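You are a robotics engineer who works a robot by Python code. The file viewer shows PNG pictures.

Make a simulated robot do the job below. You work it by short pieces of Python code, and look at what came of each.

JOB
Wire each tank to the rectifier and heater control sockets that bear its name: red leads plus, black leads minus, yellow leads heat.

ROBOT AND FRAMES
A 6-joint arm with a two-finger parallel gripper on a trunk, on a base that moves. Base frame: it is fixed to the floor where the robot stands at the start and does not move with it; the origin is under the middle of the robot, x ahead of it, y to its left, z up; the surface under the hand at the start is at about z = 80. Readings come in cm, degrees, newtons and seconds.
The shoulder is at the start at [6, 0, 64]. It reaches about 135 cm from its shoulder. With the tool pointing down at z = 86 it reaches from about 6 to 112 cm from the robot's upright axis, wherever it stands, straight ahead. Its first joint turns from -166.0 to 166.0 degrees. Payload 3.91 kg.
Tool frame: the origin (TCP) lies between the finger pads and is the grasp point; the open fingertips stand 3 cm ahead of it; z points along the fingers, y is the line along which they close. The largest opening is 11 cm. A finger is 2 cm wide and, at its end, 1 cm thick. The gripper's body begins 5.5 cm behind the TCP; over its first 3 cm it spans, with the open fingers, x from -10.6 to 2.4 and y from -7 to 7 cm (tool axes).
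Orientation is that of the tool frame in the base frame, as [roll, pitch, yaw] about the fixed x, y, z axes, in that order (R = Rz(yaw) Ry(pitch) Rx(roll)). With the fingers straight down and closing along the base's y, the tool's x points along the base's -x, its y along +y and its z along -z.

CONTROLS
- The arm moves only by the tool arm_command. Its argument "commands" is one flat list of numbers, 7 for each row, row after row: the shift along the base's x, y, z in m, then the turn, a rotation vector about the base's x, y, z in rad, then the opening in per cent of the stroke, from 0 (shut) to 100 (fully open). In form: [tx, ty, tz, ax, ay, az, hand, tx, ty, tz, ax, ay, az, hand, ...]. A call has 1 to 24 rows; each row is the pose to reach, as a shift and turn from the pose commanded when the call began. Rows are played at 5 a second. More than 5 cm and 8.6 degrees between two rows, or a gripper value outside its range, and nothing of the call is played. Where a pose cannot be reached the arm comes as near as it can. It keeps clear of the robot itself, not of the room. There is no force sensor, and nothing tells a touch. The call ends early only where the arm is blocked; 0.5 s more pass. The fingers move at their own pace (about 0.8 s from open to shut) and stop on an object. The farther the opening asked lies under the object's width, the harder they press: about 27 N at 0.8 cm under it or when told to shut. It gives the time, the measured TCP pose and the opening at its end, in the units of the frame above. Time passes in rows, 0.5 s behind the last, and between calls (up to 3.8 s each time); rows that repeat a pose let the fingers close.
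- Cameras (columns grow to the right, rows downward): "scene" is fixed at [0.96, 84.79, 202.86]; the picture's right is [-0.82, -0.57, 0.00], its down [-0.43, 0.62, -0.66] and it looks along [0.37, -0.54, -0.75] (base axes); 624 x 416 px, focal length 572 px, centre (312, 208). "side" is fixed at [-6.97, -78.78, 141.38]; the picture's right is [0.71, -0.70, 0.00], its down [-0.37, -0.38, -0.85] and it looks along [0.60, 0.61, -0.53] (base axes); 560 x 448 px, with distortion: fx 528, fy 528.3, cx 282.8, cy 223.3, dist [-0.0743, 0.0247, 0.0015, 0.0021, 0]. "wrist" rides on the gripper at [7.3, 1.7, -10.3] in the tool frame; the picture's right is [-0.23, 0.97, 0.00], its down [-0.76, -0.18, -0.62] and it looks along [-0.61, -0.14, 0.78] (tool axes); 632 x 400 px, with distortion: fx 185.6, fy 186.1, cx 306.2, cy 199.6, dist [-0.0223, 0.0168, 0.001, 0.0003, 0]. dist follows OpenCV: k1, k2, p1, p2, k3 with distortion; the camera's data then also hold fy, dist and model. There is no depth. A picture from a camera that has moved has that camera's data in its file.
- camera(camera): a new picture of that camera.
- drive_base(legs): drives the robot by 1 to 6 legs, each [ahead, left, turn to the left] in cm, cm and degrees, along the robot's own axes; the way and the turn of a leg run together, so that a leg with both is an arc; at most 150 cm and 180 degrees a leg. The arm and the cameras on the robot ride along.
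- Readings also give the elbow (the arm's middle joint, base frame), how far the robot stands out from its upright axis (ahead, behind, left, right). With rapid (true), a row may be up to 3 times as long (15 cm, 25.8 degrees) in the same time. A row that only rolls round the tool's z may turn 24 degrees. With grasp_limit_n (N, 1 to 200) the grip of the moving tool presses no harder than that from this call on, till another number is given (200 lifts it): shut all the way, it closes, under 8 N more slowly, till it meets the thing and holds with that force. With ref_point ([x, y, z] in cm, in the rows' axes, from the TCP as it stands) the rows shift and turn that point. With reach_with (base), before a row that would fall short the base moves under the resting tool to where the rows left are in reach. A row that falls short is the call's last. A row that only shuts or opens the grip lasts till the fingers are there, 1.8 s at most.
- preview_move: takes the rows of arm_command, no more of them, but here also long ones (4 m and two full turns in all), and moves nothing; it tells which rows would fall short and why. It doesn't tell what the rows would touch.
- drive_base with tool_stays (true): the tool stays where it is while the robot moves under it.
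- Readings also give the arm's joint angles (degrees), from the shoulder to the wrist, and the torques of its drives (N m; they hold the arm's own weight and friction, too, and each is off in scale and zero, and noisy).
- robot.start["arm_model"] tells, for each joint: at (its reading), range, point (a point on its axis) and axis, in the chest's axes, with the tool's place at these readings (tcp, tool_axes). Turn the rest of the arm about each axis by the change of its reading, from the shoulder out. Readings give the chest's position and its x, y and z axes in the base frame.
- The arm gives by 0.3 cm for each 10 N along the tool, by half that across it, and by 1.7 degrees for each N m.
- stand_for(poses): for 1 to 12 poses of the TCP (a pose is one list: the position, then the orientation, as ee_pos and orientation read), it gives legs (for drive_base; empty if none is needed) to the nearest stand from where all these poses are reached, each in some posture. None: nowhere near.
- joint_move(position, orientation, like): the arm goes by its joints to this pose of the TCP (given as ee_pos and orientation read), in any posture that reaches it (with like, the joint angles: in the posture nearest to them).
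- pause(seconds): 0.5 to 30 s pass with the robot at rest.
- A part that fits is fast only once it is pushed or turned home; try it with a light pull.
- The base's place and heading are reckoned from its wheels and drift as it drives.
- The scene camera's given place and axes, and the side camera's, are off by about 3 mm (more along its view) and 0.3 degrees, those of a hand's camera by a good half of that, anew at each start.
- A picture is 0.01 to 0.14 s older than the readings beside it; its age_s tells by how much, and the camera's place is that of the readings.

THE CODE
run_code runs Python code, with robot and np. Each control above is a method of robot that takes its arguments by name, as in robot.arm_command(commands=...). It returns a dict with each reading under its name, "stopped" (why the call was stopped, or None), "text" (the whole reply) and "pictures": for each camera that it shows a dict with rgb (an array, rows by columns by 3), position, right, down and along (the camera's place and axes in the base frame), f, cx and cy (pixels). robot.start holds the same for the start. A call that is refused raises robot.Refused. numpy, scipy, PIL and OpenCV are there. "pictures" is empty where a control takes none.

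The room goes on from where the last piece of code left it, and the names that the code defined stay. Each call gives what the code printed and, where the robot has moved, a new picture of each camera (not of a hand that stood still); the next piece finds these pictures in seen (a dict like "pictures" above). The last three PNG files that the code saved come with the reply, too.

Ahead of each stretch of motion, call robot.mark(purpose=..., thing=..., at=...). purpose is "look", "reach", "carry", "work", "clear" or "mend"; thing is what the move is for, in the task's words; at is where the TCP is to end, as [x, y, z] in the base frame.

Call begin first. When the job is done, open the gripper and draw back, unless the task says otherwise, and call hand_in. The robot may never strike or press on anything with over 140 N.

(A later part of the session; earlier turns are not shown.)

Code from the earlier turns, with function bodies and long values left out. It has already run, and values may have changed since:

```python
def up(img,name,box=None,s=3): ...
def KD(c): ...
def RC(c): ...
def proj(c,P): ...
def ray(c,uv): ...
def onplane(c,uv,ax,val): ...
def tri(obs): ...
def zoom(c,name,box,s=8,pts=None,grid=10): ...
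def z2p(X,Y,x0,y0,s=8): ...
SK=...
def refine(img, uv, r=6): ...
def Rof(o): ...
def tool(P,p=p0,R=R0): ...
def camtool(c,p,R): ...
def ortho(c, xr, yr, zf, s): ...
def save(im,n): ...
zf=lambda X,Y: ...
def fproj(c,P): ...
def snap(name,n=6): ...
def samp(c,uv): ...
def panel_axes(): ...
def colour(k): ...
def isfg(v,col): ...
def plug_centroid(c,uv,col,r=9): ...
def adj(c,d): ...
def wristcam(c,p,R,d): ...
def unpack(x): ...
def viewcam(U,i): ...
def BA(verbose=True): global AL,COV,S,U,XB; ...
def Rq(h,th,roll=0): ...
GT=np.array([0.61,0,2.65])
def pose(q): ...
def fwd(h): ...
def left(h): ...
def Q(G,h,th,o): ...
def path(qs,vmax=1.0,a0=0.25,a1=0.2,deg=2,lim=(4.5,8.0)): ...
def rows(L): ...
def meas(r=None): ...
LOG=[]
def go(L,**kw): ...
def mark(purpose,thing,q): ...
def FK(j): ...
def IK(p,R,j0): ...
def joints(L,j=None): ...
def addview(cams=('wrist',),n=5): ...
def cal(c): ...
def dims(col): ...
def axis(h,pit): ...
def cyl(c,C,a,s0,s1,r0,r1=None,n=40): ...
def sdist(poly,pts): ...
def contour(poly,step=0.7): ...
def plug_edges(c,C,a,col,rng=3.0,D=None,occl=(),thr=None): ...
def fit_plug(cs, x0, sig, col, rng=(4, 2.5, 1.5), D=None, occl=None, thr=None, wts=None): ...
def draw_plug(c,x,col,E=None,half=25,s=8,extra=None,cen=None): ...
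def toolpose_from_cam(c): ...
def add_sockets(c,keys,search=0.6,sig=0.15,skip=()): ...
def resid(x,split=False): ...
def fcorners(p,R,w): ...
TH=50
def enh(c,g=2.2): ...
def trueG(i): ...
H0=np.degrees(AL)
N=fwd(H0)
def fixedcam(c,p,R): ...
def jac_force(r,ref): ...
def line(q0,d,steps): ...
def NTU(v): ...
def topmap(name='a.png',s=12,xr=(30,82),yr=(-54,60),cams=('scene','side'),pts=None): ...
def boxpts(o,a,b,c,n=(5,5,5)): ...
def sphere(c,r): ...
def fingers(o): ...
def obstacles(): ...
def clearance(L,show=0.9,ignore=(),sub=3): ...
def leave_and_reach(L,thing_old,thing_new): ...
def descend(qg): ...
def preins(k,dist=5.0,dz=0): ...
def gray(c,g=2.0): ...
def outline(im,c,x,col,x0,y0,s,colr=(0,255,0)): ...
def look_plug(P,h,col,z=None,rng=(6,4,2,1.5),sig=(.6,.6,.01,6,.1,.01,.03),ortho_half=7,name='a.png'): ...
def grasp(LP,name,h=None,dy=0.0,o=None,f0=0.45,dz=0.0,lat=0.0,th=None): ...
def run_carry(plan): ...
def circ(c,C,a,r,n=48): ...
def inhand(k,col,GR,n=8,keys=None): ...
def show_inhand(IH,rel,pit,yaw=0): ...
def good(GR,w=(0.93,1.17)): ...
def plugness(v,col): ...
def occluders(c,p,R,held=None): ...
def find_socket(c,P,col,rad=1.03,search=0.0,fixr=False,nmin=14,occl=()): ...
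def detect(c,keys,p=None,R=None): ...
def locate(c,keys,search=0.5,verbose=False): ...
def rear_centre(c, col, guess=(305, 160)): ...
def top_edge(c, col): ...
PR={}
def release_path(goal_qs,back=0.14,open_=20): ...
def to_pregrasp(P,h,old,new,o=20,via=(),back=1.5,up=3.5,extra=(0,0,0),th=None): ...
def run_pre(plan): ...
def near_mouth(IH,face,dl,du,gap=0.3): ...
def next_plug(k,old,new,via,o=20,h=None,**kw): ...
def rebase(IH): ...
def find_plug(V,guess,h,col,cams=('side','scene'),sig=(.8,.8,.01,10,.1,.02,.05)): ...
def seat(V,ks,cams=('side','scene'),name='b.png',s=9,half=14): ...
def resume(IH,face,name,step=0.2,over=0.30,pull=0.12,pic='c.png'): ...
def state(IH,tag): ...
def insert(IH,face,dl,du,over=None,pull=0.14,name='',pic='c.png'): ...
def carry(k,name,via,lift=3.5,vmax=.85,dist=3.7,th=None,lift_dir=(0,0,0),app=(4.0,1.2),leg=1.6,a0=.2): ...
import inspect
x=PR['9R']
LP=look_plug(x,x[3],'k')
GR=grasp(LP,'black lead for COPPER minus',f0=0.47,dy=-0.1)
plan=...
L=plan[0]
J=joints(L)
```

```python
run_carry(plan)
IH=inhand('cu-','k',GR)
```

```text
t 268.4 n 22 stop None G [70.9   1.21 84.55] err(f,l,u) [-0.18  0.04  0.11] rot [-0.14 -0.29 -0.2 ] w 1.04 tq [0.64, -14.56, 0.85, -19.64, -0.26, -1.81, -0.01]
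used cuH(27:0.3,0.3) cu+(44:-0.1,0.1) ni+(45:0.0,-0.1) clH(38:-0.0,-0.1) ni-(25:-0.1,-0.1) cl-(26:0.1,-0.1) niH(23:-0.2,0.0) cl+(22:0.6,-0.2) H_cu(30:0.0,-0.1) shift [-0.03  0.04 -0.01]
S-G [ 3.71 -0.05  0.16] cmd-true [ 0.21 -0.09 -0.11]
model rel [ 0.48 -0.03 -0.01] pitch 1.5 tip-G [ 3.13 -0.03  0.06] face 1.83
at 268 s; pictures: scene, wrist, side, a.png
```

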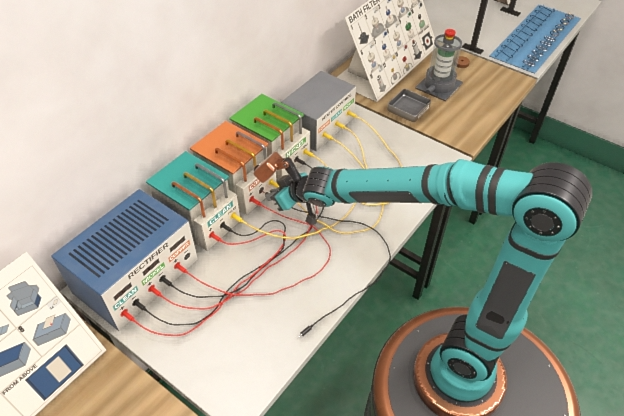

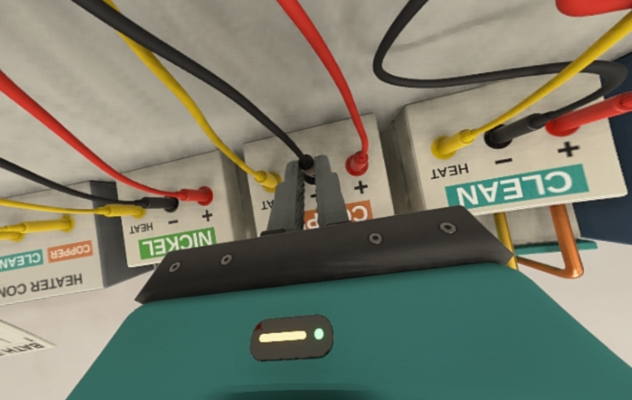

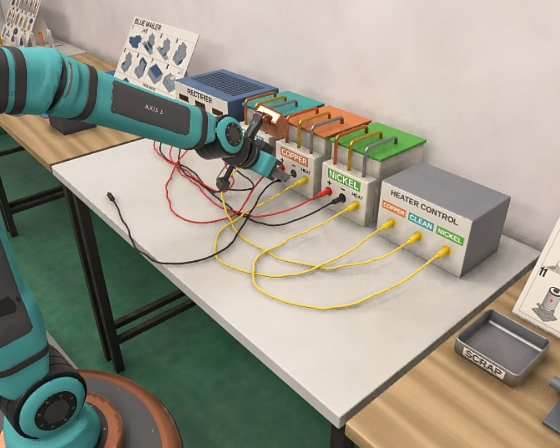

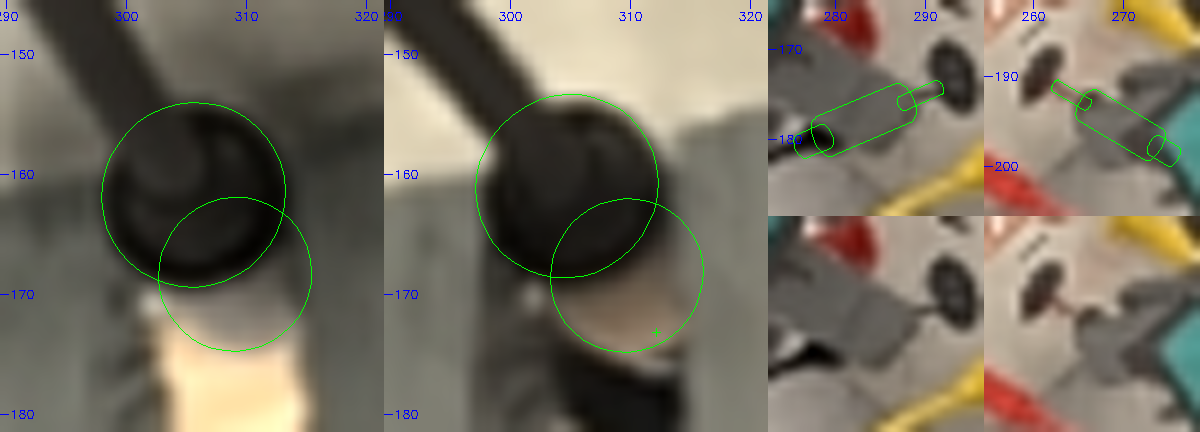

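```python
IH=near_mouth(IH,1.83,-0.02,0.08,gap=0.25)
show_inhand(IH,GR['rel']+[0,0.01,-.01],1.5)
```

```text
t 269.4 n 3 stop None G [71.38  1.01 84.68] err(f,l,u) [-0.02 -0.11  0.17] rot [-0.15 -0.49 -0.1 ] w 1.04 tq [0.19, -15.37, 0.4, -19.4, -0.33, -1.61, -0.03]
at mouth S-G [ 3.31  0.06 -0.03] cmd-true [ 0.14 -0.01 -0.22]
model rel [ 0.48 -0.02 -0.  ] pitch 1.5 tip-G [ 3.13 -0.02  0.07] face 1.83
at 269 s; pictures: scene, wrist, side, a.png
```

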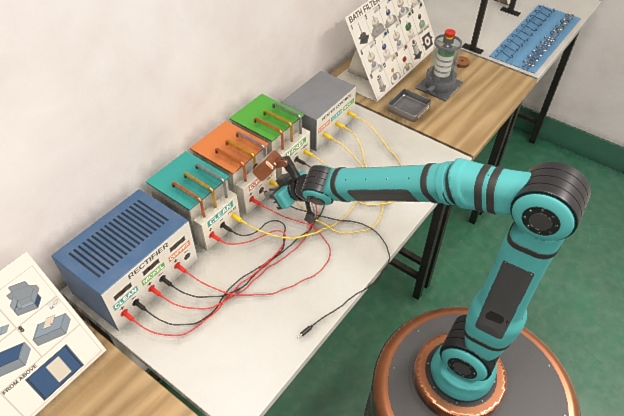

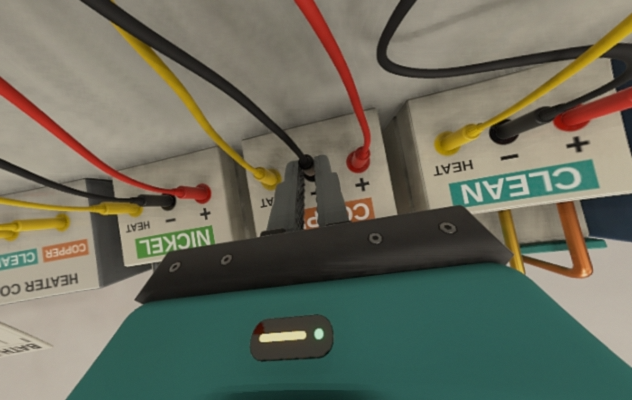

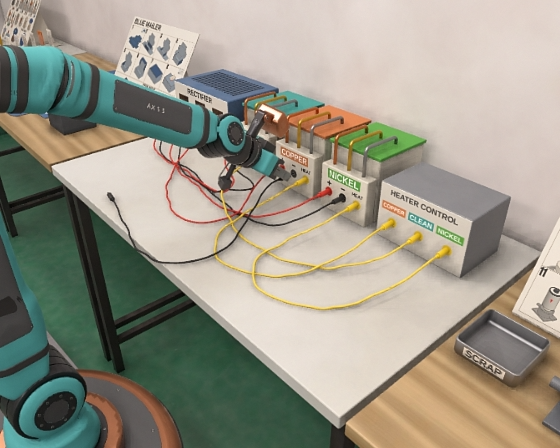

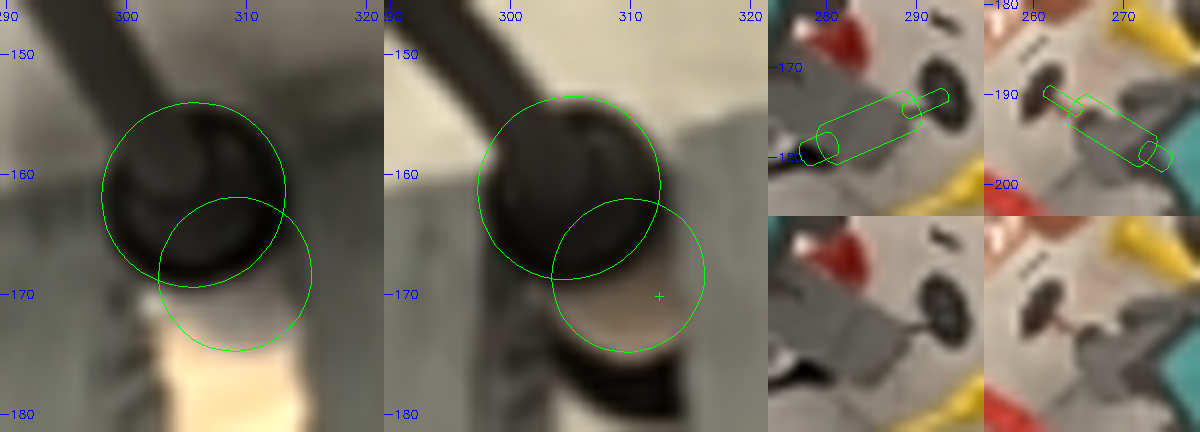

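```python
ok=insert(IH,1.83,-0.03,0.06,name='black plug in COPPER tank minus')
```

```text
t 270.6 n 4 stop None G [71.69  1.14 84.71] err(f,l,u) [-0.25 -0.06  0.28] rot [-0.07 -0.2  -0.13] w 1.04 tq [-0.76, -14.66, 0.82, -21.11, -0.19, -2.55, -0.06]
entered: S-G [ 2.94 -0.03 -0.03] lag [ 0.16 -0.   -0.09] plug shift px 0.00 force [4.03 1.78 0.23]
t 272.0 n 5 stop None G [72.67  1.17 84.66] err(f,l,u) [-0.5   0.02  0.29] rot [-0.11  0.31 -0.2 ] w 1.04 tq [-1.65, -13.95, 0.86, -22.83, -0.28, -4.27, -0.01]
pressed: S-G [ 1.93 -0.03 -0.05] lag [ 0.38 -0.   -0.16] plug shift px -0.12 force [8.59 3.55 0.51]
t 272.7 n 2 stop None G [72.67  1.16 84.63] err(f,l,u) [0.02 0.02 0.22] rot [-0.13 -0.09 -0.2 ] w 1.04 tq [-2.04, -17.22, 1.02, -17.92, 0.03, -1.52, -0.29]
pulled:  S-G [ 1.93 -0.03 -0.03] lag [-0.14  0.   -0.1 ] plug shift px -0.12 force [-5.78  3.03  1.03]
HELD
at 273 s; pictures: scene, wrist, side, c.png
```

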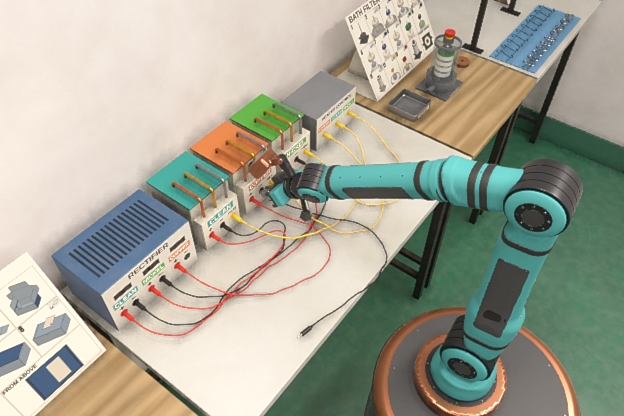

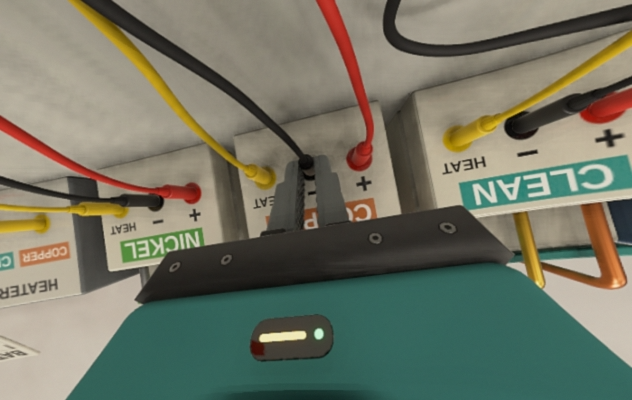

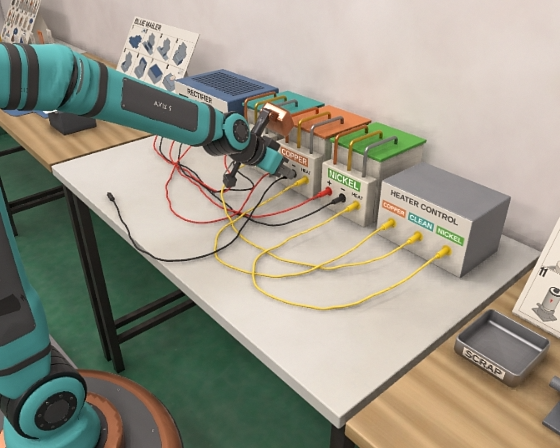

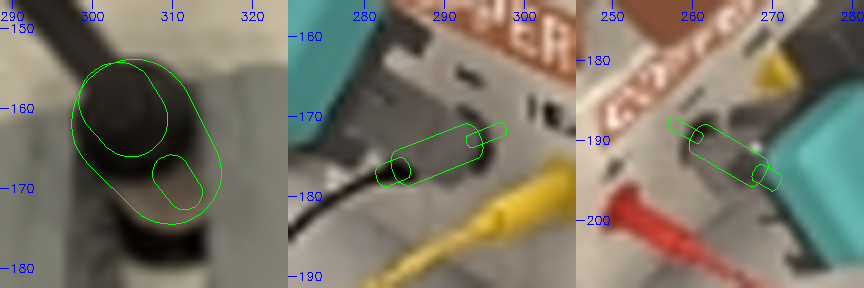

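```python
V=addview(('side','scene'),6)
g=PR['9L'].copy()
x,im,rms=find_plug(V,g,75,'k',cams=('side','scene'));print(x,'moved',x[:2]-g[:2],round(rms,2));PR['9L']=x
save(np.hstack([draw_plug(cal(V['side']),x,'k',half=20,s=9),draw_plug(cal(V['scene']),x,'k',half=20,s=9)]),'9L.png')
topmap('t.png',s=10)
OFF=np.array([0.08,0.05,-0.33])
plan=to_pregrasp(x,x[3],'black plug in COPPER tank minus','black lead for COPPER minus, other plug',o=20,via=[Q([62,4,95],2,TH,20),Q([46,19,94],48,TH,20)])
L=plan[0];J=joints(L)
for q,j in zip(L,J): print(q.round(1),j.round(0))
```

```text
[40.21 28.67 80.64 76.61 -0.    0.55  2.7 ] moved [0.08 0.54] 0.23
clear {('fing', 'table'): (0.11, 18), ('fing', 'cubox'): (0.58, 0), ('fing', 'plugcu+'): (1.09, 0), ('fing', 'plugcuH'): (1.05, 0), ('fing', 'plugcu-'): (-0.04, 0)}
rows 18 J [[ -2.28  -4.44   0.   124.82 -22.48  10.52  25.49]
 [ -9.68 -28.24   0.   132.83  40.64  36.97 -55.39]
 [-18.3  -23.38   0.   140.71  59.34  49.26 -93.92]]
[72.8  1.1 84.4 -3.  50.  20. ] [ -2.  -4.   0. 125. -22.  11.  25.]
[71.9  1.2 85.4 -2.9 50.  20. ] [ -2.  -6.   0. 125. -20.  12.  23.]
[70.1  1.6 87.3 -2.3 50.  20. ] [ -3.  -8.   0. 125. -16.  14.  19.]
[67.3  2.3 90.1 -1.  50.  20. ] [ -3. -12.   0. 126. -11.  17.  14.]
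[63.9  3.7 92.7  2.  50.  20. ] [ -4. -16.   0. 126.  -5.  20.   6.]
[60.3  6.1 94.1  8.8 50.  20. ] [ -5. -20.   0. 128.   7.  23.  -9.]
[57.   8.8 94.5 16.7 50.  20. ] [ -6. -23.   0. 129.  19.  26. -24.]
[54.1 11.4 94.5 24.6 50.  20. ] [ -7. -26.   0. 130.  28.  29. -36.]
[51.4 13.9 94.2 32.5 50.  20. ] [ -8. -27.   0. 132.  35.  33. -47.]
[48.9 16.4 93.7 40.4 50.  20. ] [-10. -28.   0. 133.  41.  37. -55.]
[46.5 18.7 92.9 48.4 50.  20. ] [-11. -29.   0. 134.  45.  41. -63.]
[44.3 20.9 91.8 56.1 50.  20. ] [-13. -29.   0. 135.  49.  44. -71.]
[42.7 22.5 90.3 62.8 50.  20. ] [-14. -28.   0. 136.  52.  47. -77.]
[41.5 23.9 88.8 68.3 50.  20. ] [-15. -27.   0. 137.  54.  49. -83.]
[40.5 25.1 87.1 72.7 50.  20. ] [-16. -26.   0. 139.  56.  50. -88.]
[40.  26.1 85.6 75.5 50.  20. ] [-17. -25.   0. 140.  58.  50. -91.]
[39.8 26.6 84.5 76.5 50.  20. ] [-18. -24.   0. 140.  59.  50. -93.]
[39.8 26.8 83.9 76.6 50.  20. ] [-18. -23.   0. 141.  59.  49. -94.]
at 273 s; pictures: 9L.png, t.png
```

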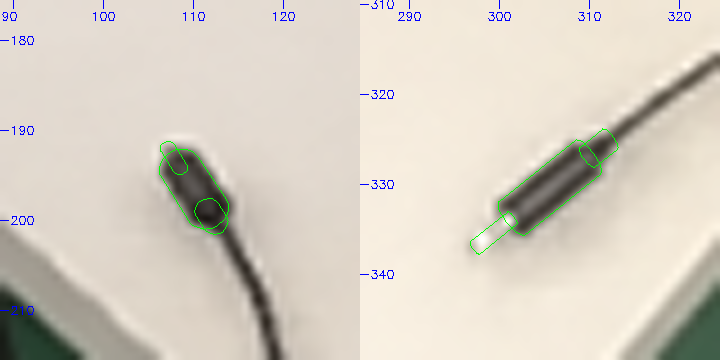

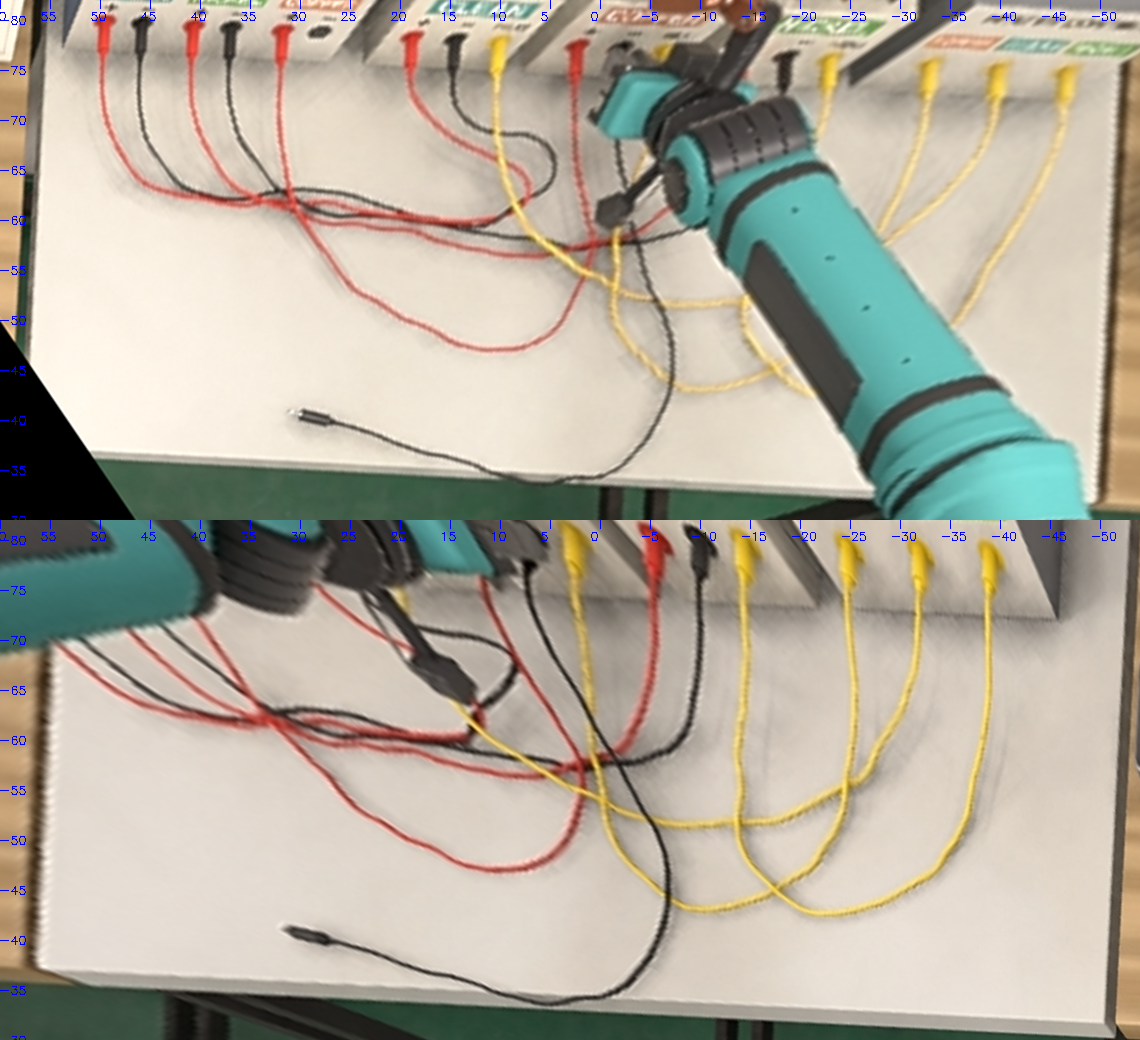

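```python
run_pre(plan)
LP=look_plug(x,x[3],'k')
```

```text
t 273.5 n 1 stop None G [72.71  1.19 84.67] err(f,l,u) [-0.08  0.05  0.26] rot [-0.13 -0.09 -0.2 ] w 2.21 tq [1.04, -17.25, 0.54, -19.81, -0.17, -1.66, -0.09]
t 278.2 n 17 stop None G [39.77 26.6  84.05] err(f,l,u) [-0.21  0.01  0.19] rot [ 0.1  -0.02 -0.01] w 2.21 tq [0.56, -0.58, 0.66, -19.45, 0.52, 0.11, 0.03]
used R_cl+(23:0.0,0.1) R_cl-(18:-0.0,0.2) R_ni+(28:0.0,-0.0) R_ni-(25:-0.1,0.1) R_cu+(42:-0.1,0.0) R_cu-(64:0.0,-0.0) shift [-0.01  0.03  0.  ]
plug [40.23 28.48 80.64 76.94  0.01  0.56  2.7 ] vs guess [ 0.02 -0.19] rms 0.10 n 75 cmd-true [ 0.07  0.17 -0.19]
at 278 s; pictures: scene, wrist, side, a.png
```

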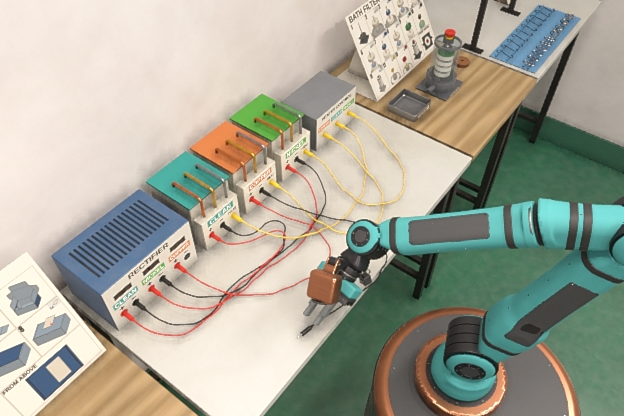

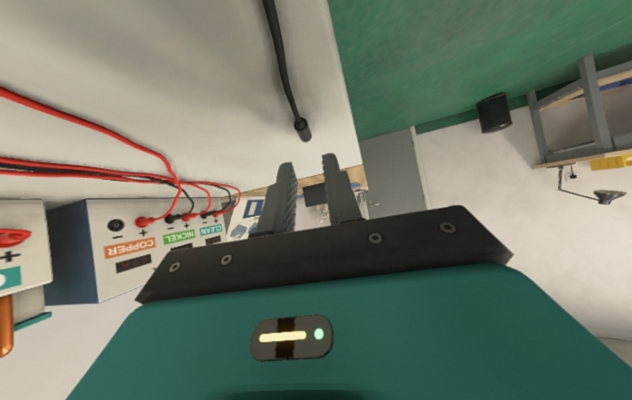

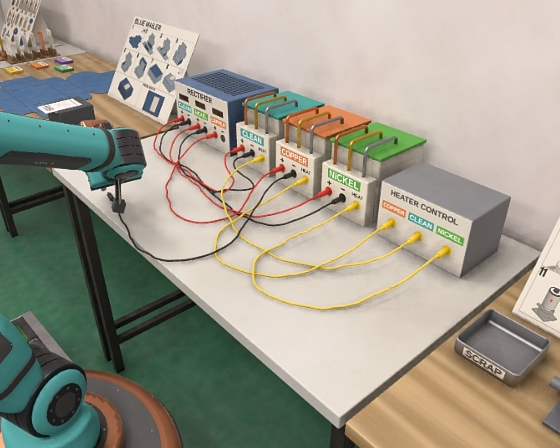

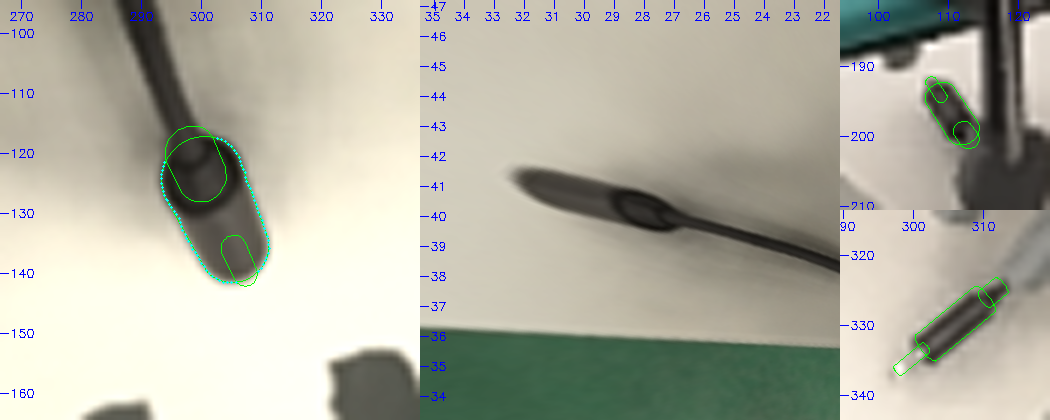

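```python
for i,(q,r) in enumerate(LOG):
    if q[2]<81.2 and q[5]==0:
        p,R=meas(r);G=p+R@GT;q1,r1=LOG[i-1];p1,R1=meas(r1);G1=p1+R1@GT
        print(i,q.round(2),'G',G.round(2),'err',(G-q[:3]).round(2),'| before',(G1-q1[:3]).round(2),'w',r['gripper_width'],'F',np.round(jac_force(r,r1),1))
```

```text
1 [70.47 44.21 80.5  86.93 50.    0.  ] G [70.36 44.19 80.72] err [-0.12 -0.02  0.22] | before [-0.02  0.    0.15] w 1.02 F [-1.6  1.4  0.9]
7 [71.89 28.37 80.44 65.05 50.    0.  ] G [71.75 28.28 80.67] err [-0.14 -0.09  0.24] | before [-0.08 -0.02  0.2 ] w 1.09 F [-2.   2.3  1.1]
13 [61.49 28.41 80.39 88.5  50.    0.  ] G [61.34 28.34 80.77] err [-0.14 -0.07  0.38] | before [-0.04 -0.07  0.21] w 1.05 F [-4.1  0.4 -3.8]
19 [59.96 45.48 80.37 87.14 50.    0.  ] G [59.78 45.45 80.67] err [-0.18 -0.04  0.3 ] | before [ 0.08 -0.06  0.3 ] w 1.05 F [-1.9  1.6  1.3]
25 [55.52 28.1  80.38 86.98 50.    0.  ] G [55.39 28.01 80.6 ] err [-0.13 -0.09  0.22] | before [-0.28 -0.07  0.33] w 1.09 F [-4.5  2.1  1.8]
30 [71.92 32.05 80.4  22.   50.    0.  ] G [71.8  32.04 80.73] err [-0.12 -0.01  0.32] | before [-0.2  0.   0.3] w 1.08 F [-1.  -1.2 -2.5]
37 [ 67.27 -18.55  80.5  -88.58  50.     0.  ] G [ 67.17 -18.56  80.72] err [-0.1  -0.01  0.22] | before [-0.09 -0.    0.23] w 1.06 F [-1.3  2.5  1.2]
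44 [ 68.66 -13.6   80.39 -77.    50.     0.  ] G [ 68.54 -13.65  80.65] err [-0.11 -0.05  0.26] | before [-0.1   0.02  0.32] w 1.09 F [2.1 2.8 0.3]
52 [ 60.49 -25.56  80.37 -89.17  50.     0.  ] G [ 60.34 -25.63  80.64] err [-0.15 -0.07  0.27] | before [-0.28 -0.05  0.46] w 1.07 F [0.1 2.3 1.5]
59 [ 56.61 -21.13  80.35 -91.02  50.     0.  ] G [ 56.35 -21.17  80.58] err [-0.26 -0.03  0.23] | before [-0.14 -0.11  0.27] w 1.04 F [1.1 3.6 1.9]
66 [ 52.36 -29.07  80.41 -93.89  50.     0.  ] G [ 52.29 -29.19  80.73] err [-0.07 -0.12  0.32] | before [-0.07 -0.07  0.17] w 1.08 F [-0.2  0.8  0.7]
74 [52.   35.59 80.39 84.85 50.    0.  ] G [51.81 35.62 80.66] err [-0.19  0.03  0.27] | before [ 0.02 -0.12  0.36] w 1.01 F [-1.4  2.4  1.4]
82 [ 48.25 -36.42  80.44 -92.33  50.     0.  ] G [ 48.23 -36.52  80.73] err [-0.02 -0.1   0.3 ] | before [-0.01 -0.03  0.16] w 1.07 F [0.8 3.2 3. ]
89 [ 44.44 -26.06  80.37 -92.82  50.     0.  ] G [ 44.45 -26.18  80.8 ] err [ 0.01 -0.12  0.43] | before [-0.11 -0.19  0.36] w 1.02 F [0.8 2.5 1.6]
99 [47.58 33.16 80.36 84.5  50.    0.  ] G [47.56 33.14 80.66] err [-0.02 -0.02  0.3 ] | before [-0.18 -0.14  0.4 ] w 1.06 F [-3.2  0.8  0.7]
102 [47.63 32.02 80.3  81.46 50.    0.  ] G [47.6  31.98 80.59] err [-0.02 -0.03  0.3 ] | before [ 0.04 -0.22  0.31] w 1.08 F [-3.4  2.7  1.6]
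110 [45.03 32.77 80.29 87.6  50.    0.  ] G [44.83 32.83 80.64] err [-0.2   0.07  0.35] | before [-0.08 -0.02  0.46] w 1.05 F [-3.   3.2  2.8]
117 [ 41.63 -41.64  80.31 -90.51  50.     0.  ] G [ 41.58 -41.73  80.56] err [-0.05 -0.09  0.25] | before [-0.05  0.02  0.48] w 1.03 F [3.2 4.2 2.4]
125 [ 36.33 -44.39  80.3  -92.92  50.     0.  ] G [ 36.36 -44.45  80.67] err [ 0.02 -0.06  0.37] | before [-0.08 -0.08  0.38] w 1.05 F [4.4 3.1 2.8]
at 278 s; pictures: none, as the robot has not moved
```

```python
LP['off']=np.array([0.08,0.13,-0.33])
GR=grasp(LP,'black lead for COPPER minus, other plug',f0=0.47,dy=0.0)
good(GR)
OFF=np.array([0.2,-0.04,-0.27])
plan=carry('R_cu-','black plug to rectifier COPPER minus',[Q([48,28.5,92],45,TH,0),Q([61,30,94],10,TH,0)],lift=3.5,lift_dir=(0.8,0,0),vmax=.9,dist=3.7,app=(3.2,2.5),leg=1.4)
L=plan[0];J=joints(L)
for q,j in zip(L,J): print(q.round(1),j.round(0))
```

```text
clear {('fing', 'table'): (0.07, 4)}
t 280.1 n 7 stop None G [40.23 28.15 80.64] err(f,l,u) [-0.   -0.03  0.31] rot [0.03 0.13 0.11] w 1.04 tq [0.61, -3.21, 0.09, -18.54, 0.44, 0.25, -0.1]
in hand [0.5  0.01 0.07] yaw -0.4 pitch 1.3 rms 0.28 G above table 0.56 from table fit [ 0.33  0.07 -0.  ]
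grip ok
clear {('fing', 'table'): (0.29, 0)}
rows 20 max joint step [ 1.88  3.88  0.    2.36 17.33  4.96 21.52] min J5 21.1 end [-32.19   3.69   0.   115.96 -60.59  30.4   81.16]
[40.2 28.2 81.2 76.8 50.   0. ] [-20. -21.   0. 142.  63.  46. -98.]
[40.4 28.2 82.9 75.4 50.   0. ] [-21. -22.   0. 141.  61.  46. -94.]
[41.3 28.2 84.8 71.  50.   0. ] [-22. -23.   0. 140.  59.  43. -87.]
[42.8 28.2 86.6 65.  50.   0. ] [-23. -24.   0. 138.  55.  39. -79.]
[44.5 28.3 88.5 58.2 50.   0. ] [-25. -24.   0. 136.  50.  34. -68.]
[46.4 28.4 90.1 51.4 50.   0. ] [-27. -24.   0. 134.  42.  29. -55.]
[48.5 28.6 91.3 44.6 50.   0. ] [-28. -23.   0. 132.  31.  25. -39.]
[50.8 28.8 92.1 37.8 50.   0. ] [-30. -21.   0. 130.  16.  22. -20.]
[53.2 29.1 92.8 31.1 50.   0. ] [-32. -19.   0. 128.  -2.  21.   2.]
[55.7 29.4 93.1 24.3 50.   0. ] [-33. -17.   0. 126. -18.  22.  23.]
[58.4 29.7 93.2 17.5 50.   0. ] [-34. -14.   0. 124. -32.  25.  40.]
[61.4 29.9 92.6 10.7 50.   0. ] [-35. -10.   0. 121. -42.  28.  54.]
[64.4 30.2 91.1  4.8 50.   0. ] [-35.  -6.   0. 119. -49.  31.  65.]
[66.8 30.3 89.1  1.1 50.   0. ] [-34.  -3.   0. 118. -54.  32.  72.]
[68.7 30.3 87.4 -1.5 50.   0. ] [-34.  -1.   0. 118. -57.  32.  77.]
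[70.1 30.3 85.9 -2.9 50.   0. ] [-34.   1.   0. 117. -59.  32.  80.]
[71.1 30.3 84.8 -3.  50.   0. ] [-33.   2.   0. 117. -60.  31.  81.]
[72.1 30.2 84.5 -3.  50.   0. ] [-32.   3.   0. 116. -61.  31.  81.]
[72.6 30.2 84.4 -3.  50.   0. ] [-32.   4.   0. 116. -61.  30.  81.]
[72.6 30.2 84.4 -3.  50.   0. ] [-32.   4.   0. 116. -61.  30.  81.]
at 280 s; pictures: scene, wrist, side, b.png
```

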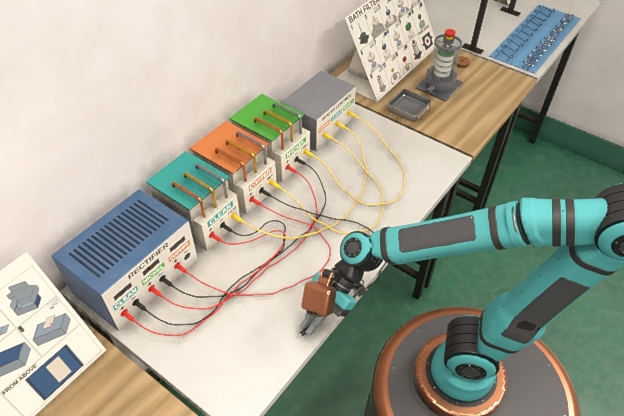

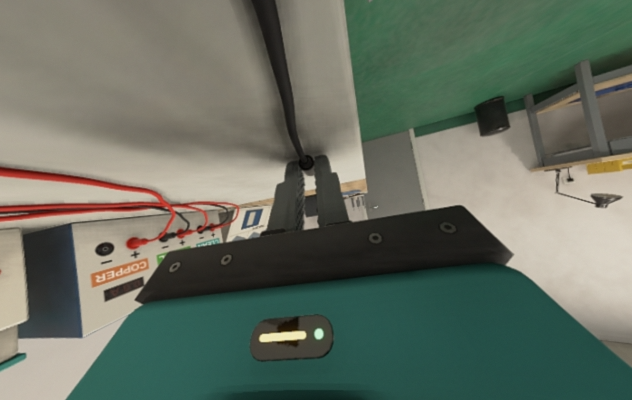

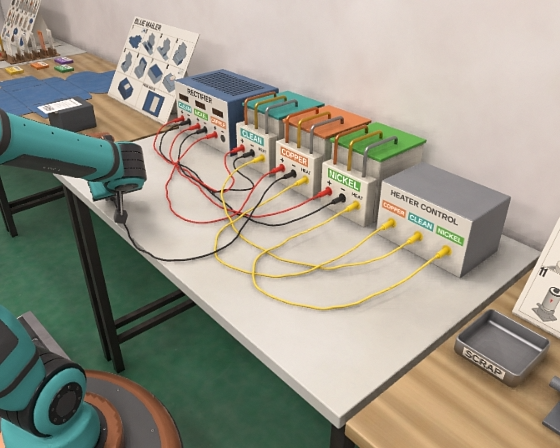

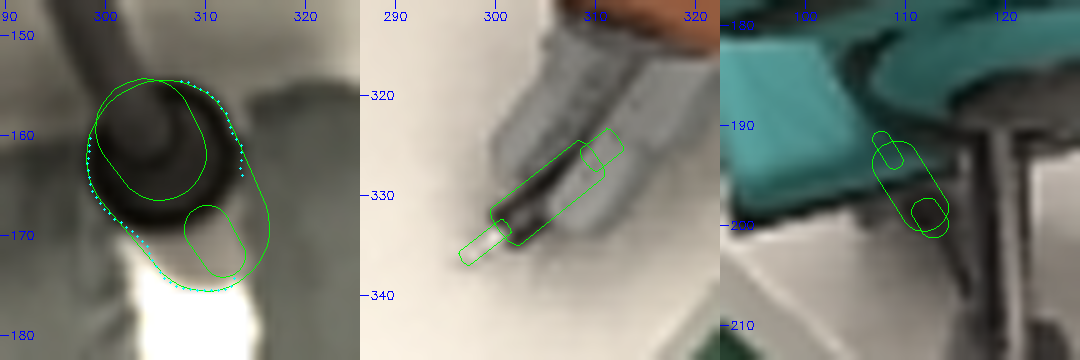

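```python
run_carry(plan)
IH=inhand('R_cu-','k',GR)
```

```text
t 284.8 n 20 stop None G [72.55 30.15 84.7 ] err(f,l,u) [-0.03 -0.06  0.27] rot [ 0.   -0.   -0.15] w 1.03 tq [-0.27, -24.89, 0.61, -19.0, -0.55, -0.33, -0.06]
used R_cu+(36:0.0,0.1) R_ni-(36:-0.0,-0.1) cl+(46:0.1,-0.1) R_ni+(28:0.0,0.1) cl-(29:-0.1,-0.1) R_cl-(29:0.1,0.0) clH(24:0.0,0.2) R_cl+(19:-0.0,-0.2) cu+(28:-0.1,0.2) cu-(21:-0.2,-0.0) shift [-0.05  0.11 -0.02]
S-G [ 3.58 -0.02  0.03] cmd-true [ 0.08 -0.05 -0.24]
model rel [0.5  0.01 0.05] pitch 1.5 tip-G [3.15 0.01 0.12] face 1.85
at 285 s; pictures: scene, wrist, side, a.png
```

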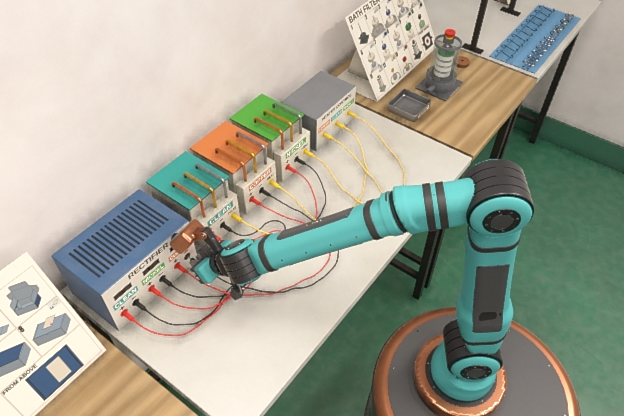

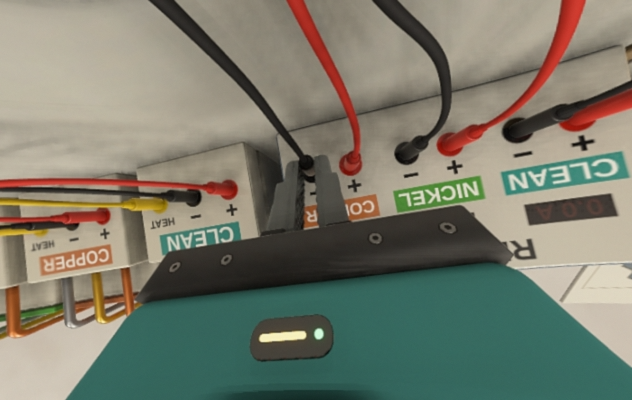

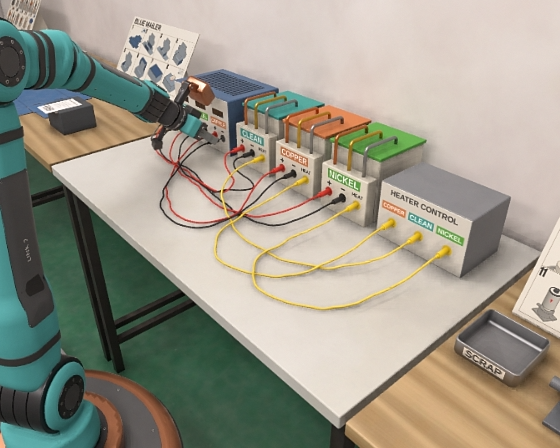

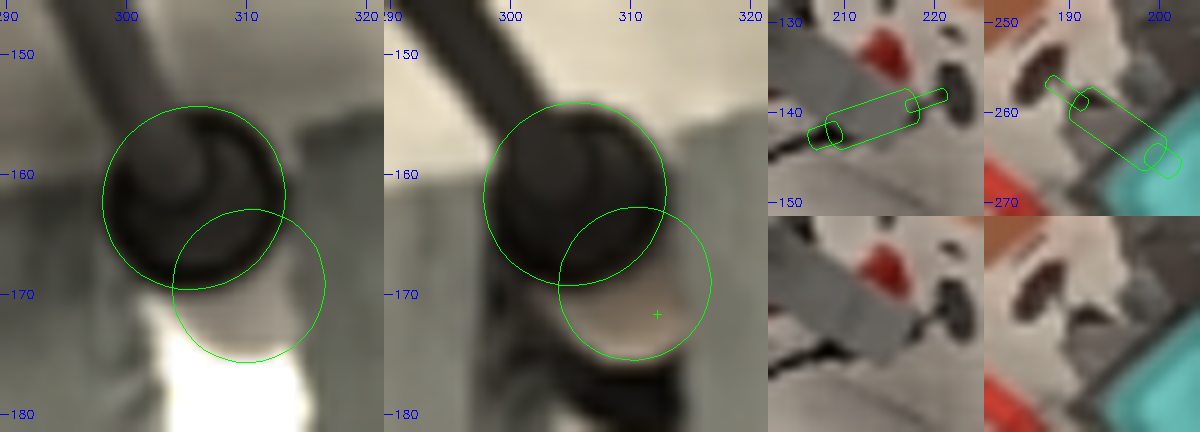

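```python
ok=insert(IH,1.83,0.0,0.13,name='black plug in rectifier COPPER minus')
```

```text
t 285.9 n 4 stop None G [73.2  30.11 84.66] err(f,l,u) [-0.17 -0.05  0.33] rot [ 0.01  0.1  -0.15] w 1.03 tq [2.08, -23.23, 0.04, -19.92, -0.79, -0.36, -0.16]
entered: S-G [ 2.98 -0.    0.  ] lag [ 0.2  -0.   -0.13] plug shift px -0.06 force [ 5.65 -0.67 -1.07]
NOT OK
at 286 s; pictures: scene, wrist, side, c.png
```

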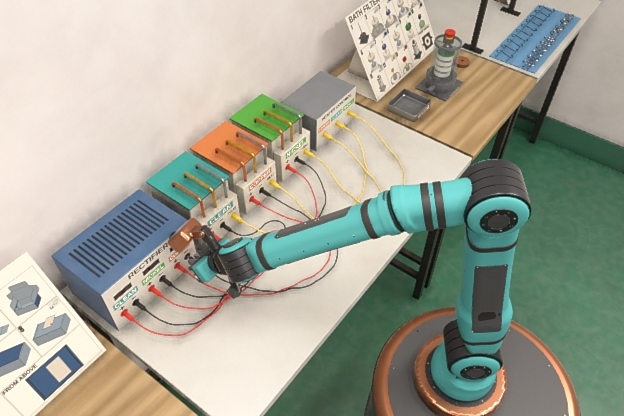

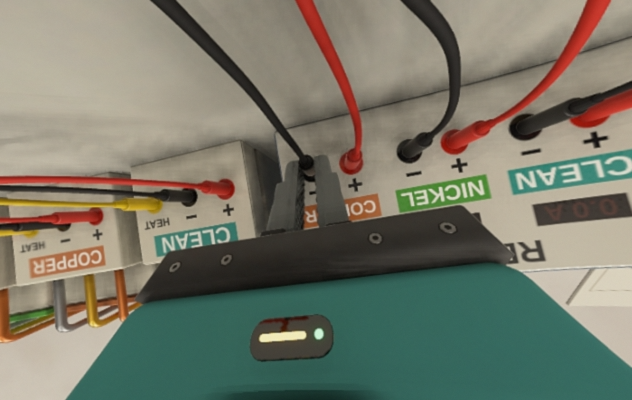

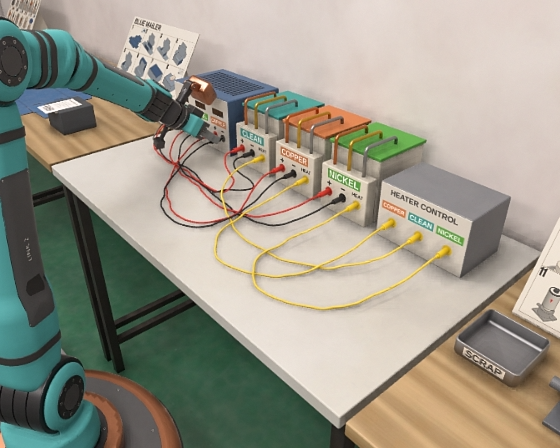

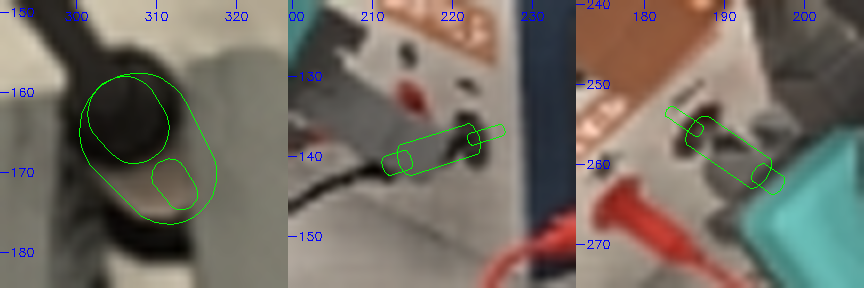

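```python
V=addview(('wrist','side','scene'),10)
keys=sorted([j for j in SK if j!='R_cu-'],key=lambda j:abs(S[j][1]-S['R_cu-'][1]))[:10]
c,p,R=locate(V['wrist'],keys,verbose=True);G=p+R@GT
print(NTU(S['R_cu-']-G))
IH2=dict(IH);IH2.update(V=V,c=c,G=G)
show_inhand(IH2,GR['rel']+[0,-.01,-.02],1.5)
def rawz(cc,P,half=12,s=16):
    u,v=fproj(cc,P);x0,y0=int(u-half),int(v-half);return zoom(cc,None,(x0,y0,x0+2*half,y0+2*half),s,fproj(cc,S['R_cu-'][None]))
m=S['R_cu-']-1.0*N
save(np.vstack([np.hstack([rawz(cal(W['side']),m),rawz(cal(W['scene']),m)]) for W in (IH['V'],V)]),'b.png')
```

```text
used R_cu+(36:-0.0,0.1) R_ni-(37:0.0,-0.0) cl+(45:0.0,-0.1) R_ni+(23:0.0,-0.1) cl-(26:-0.1,0.1) R_cl-(27:0.2,-0.0) clH(22:-0.1,0.3) R_cl+(17:0.1,-0.1) cu+(27:-0.1,0.1) cu-(20:-0.2,-0.1) shift [-0.1   0.11  0.05]
[ 2.98 -0.    0.  ]
model rel [ 0.5  -0.    0.05] pitch 1.5 tip-G [ 3.15 -0.    0.12] face 1.85
at 286 s; pictures: a.png, b.png
```

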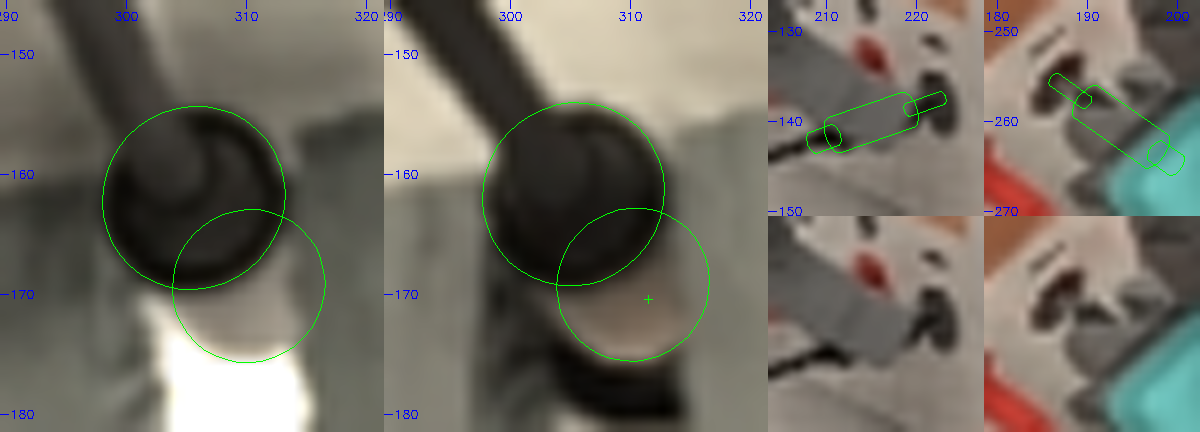

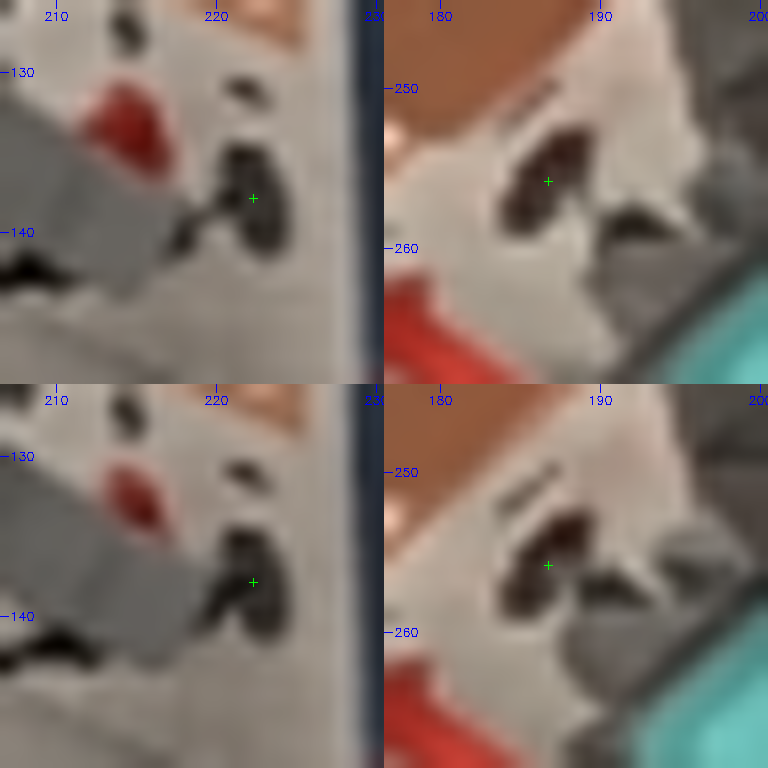

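```python
src=inspect.getsource(resume).replace("def resume(IH,face,name,","def resume2(IH,face,name,drop=0.1,").replace("go(line(ST['q'],step*N,[.5,.5]))","go([np.r_[ST['q'][:3]+a*step*N-b*drop*UP,ST['q'][3:]] for a,b in((.3,.8),(1,1))])")
exec(src)
ok=resume2(IH,1.83,'black plug in rectifier COPPER minus',drop=0.10,step=0.2,over=0.32,pull=0.14)
```

```text
now:     S-G [ 2.98 -0.    0.  ] lag [ 0.2  -0.   -0.13] plug shift px -0.06 force [ 5.65 -0.67 -1.07]
t 286.7 n 2 stop None G [73.42 30.15 84.62] err(f,l,u) [-0.16 -0.    0.39] rot [ 0.06 -0.    0.03] w 1.03 tq [1.18, -22.22, 0.76, -18.14, -0.72, 0.03, 0.06]
fed:     S-G [2.74 0.01 0.02] lag [ 0.16  0.01 -0.21] plug shift px -0.12 force [ 3.46 -0.55 -2.88]
t 287.8 n 4 stop None G [74.04 30.17 84.6 ] err(f,l,u) [-0.61  0.05  0.37] rot [ 0.01  0.2  -0.05] w 1.03 tq [5.34, -21.49, 0.57, -22.16, -1.24, -1.32, -0.02]
pressed: S-G [ 1.98 -0.    0.04] lag [ 0.47 -0.   -0.19] plug shift px -0.31 force [14.42 -0.85 -1.57]
t 288.4 n 2 stop None G [74.04 30.16 84.58] err(f,l,u) [0.01 0.04 0.35] rot [ 0.11 -0.31  0.  ] w 1.03 tq [0.83, -23.51, -0.05, -15.59, -0.16, 0.76, -0.15]
pulled:  S-G [1.98 0.01 0.06] lag [-0.14  0.01 -0.17] plug shift px -0.38 force [-2.78 -3.14 -2.98]
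HELD
at 288 s; pictures: scene, wrist, side, c.png
```

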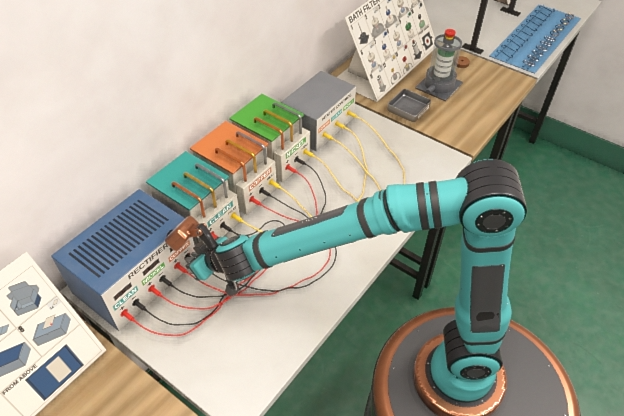

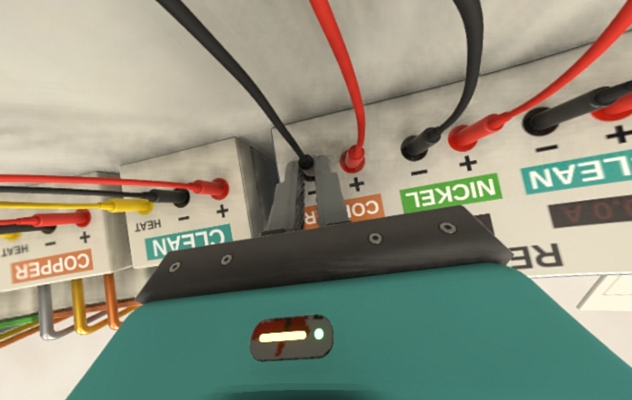

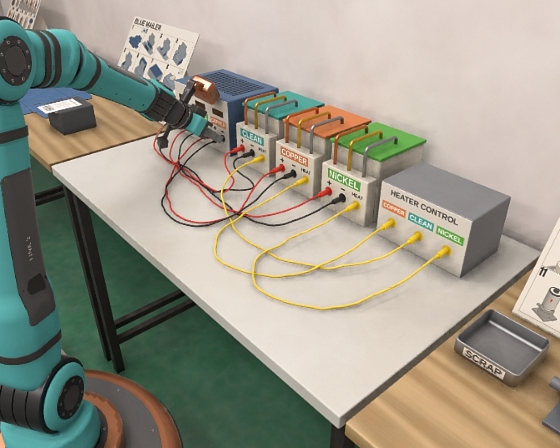

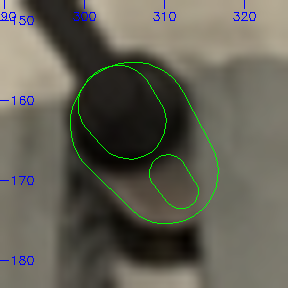

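```python
for i,(q,r) in enumerate(LOG):
    if abs(q[3]-H0)<1 and q[5]==0 and q[2]<85.5:
        p,R=meas(r);G=p+R@GT
        k=min(SK,key=lambda j:abs(NTU(S[j]-G)[1]));v=NTU(S[k]-G)
        if v[0]<2.4: print(i,k,v.round(2),'err f %.2f'%((G-q[:3])@N))
V=addview(('wrist','side','scene'),10)
def rawz(cc,k,half=14,s=14):
    u,v=fproj(cc,S[k]-2.0*N);x0,y0=int(u-half),int(v-half)
    x=np.r_[S[k]-1.35*N,H0,0]
    return np.vstack([zoom(cc,None,(x0,y0,x0+2*half,y0+2*half),s),draw_plug(cc,x,'k',half=half,s=s,cen=np.array([u,v]))])
save(np.hstack([rawz(enh(cal(V['side']),1.4),'R_cu-'),rawz(enh(cal(V['scene']),1.4),'R_cu-'),rawz(enh(cal(V['side']),1.4),'cu-')]),'b.png')
```

```text
3 R_cl- [1.86 0.08 0.05] err f -0.36
4 R_cl- [1.85 0.09 0.06] err f 0.09
9 R_cl+ [ 1.51 -0.09 -0.06] err f -0.45
10 R_cl+ [ 1.51 -0.09 -0.05] err f 0.08
15 R_ni- [ 1.69  0.13 -0.13] err f -0.34
16 R_ni- [ 1.7   0.13 -0.11] err f 0.12
21 R_ni+ [ 1.93 -0.1  -0.09] err f -0.63
22 R_ni+ [ 1.94 -0.1  -0.06] err f -0.08
27 R_cu+ [ 1.83 -0.09 -0.01] err f -0.61
28 R_cu+ [ 1.87 -0.08  0.14] err f -0.09
33 R_cu+ [ 2.02  0.02 -0.08] err f -0.55
34 R_cu+ [ 2.02  0.01 -0.07] err f -0.03
40 cl- [ 1.95  0.04 -0.12] err f -0.60
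41 cl- [ 1.95  0.04 -0.1 ] err f -0.03
48 cl+ [ 1.69  0.01 -0.03] err f -0.43
49 cl+ [ 1.69  0.02 -0.02] err f -0.09
55 ni- [1.88 0.04 0.04] err f -0.57
56 ni- [1.88 0.05 0.06] err f -0.12
62 ni+ [ 1.93  0.06 -0.07] err f -0.51
63 ni+ [ 1.93  0.05 -0.06] err f -0.01
70 cu+ [1.9  0.   0.05] err f -0.75
71 cu+ [1.83 0.   0.07] err f -0.12
78 clH [ 1.71  0.09 -0.11] err f -0.51
79 clH [ 1.72  0.08 -0.11] err f -0.03
85 H_cl [ 1.83  0.2  -0.04] err f -0.65
86 H_cl [ 1.84  0.18 -0.02] err f -0.02
93 H_cu [ 1.87  0.11 -0.09] err f -0.50
94 H_cu [ 1.88  0.12 -0.07] err f 0.03
95 H_cu [ 1.91  0.09 -0.06] err f -0.64
96 H_cu [ 1.88  0.09 -0.03] err f 0.04
106 cuH [1.71 0.1  0.14] err f -0.43
107 cuH [1.71 0.11 0.16] err f 0.24
113 niH [1.92 0.13 0.16] err f -0.65
114 niH [1.92 0.13 0.17] err f -0.00
120 H_ni [ 2.38  0.08 -0.15] err f -0.21
121 H_ni [ 1.65  0.19 -0.13] err f -0.34
122 H_ni [ 1.65  0.19 -0.11] err f 0.23
129 cu- [ 1.9  -0.05  0.04] err f -0.50
130 cu- [ 1.91 -0.05  0.07] err f 0.02
137 R_cu- [ 2.04 -0.01  0.1 ] err f -0.61
138 R_cu- [2.04 0.01 0.13] err f 0.01
at 288 s; pictures: b.png
```

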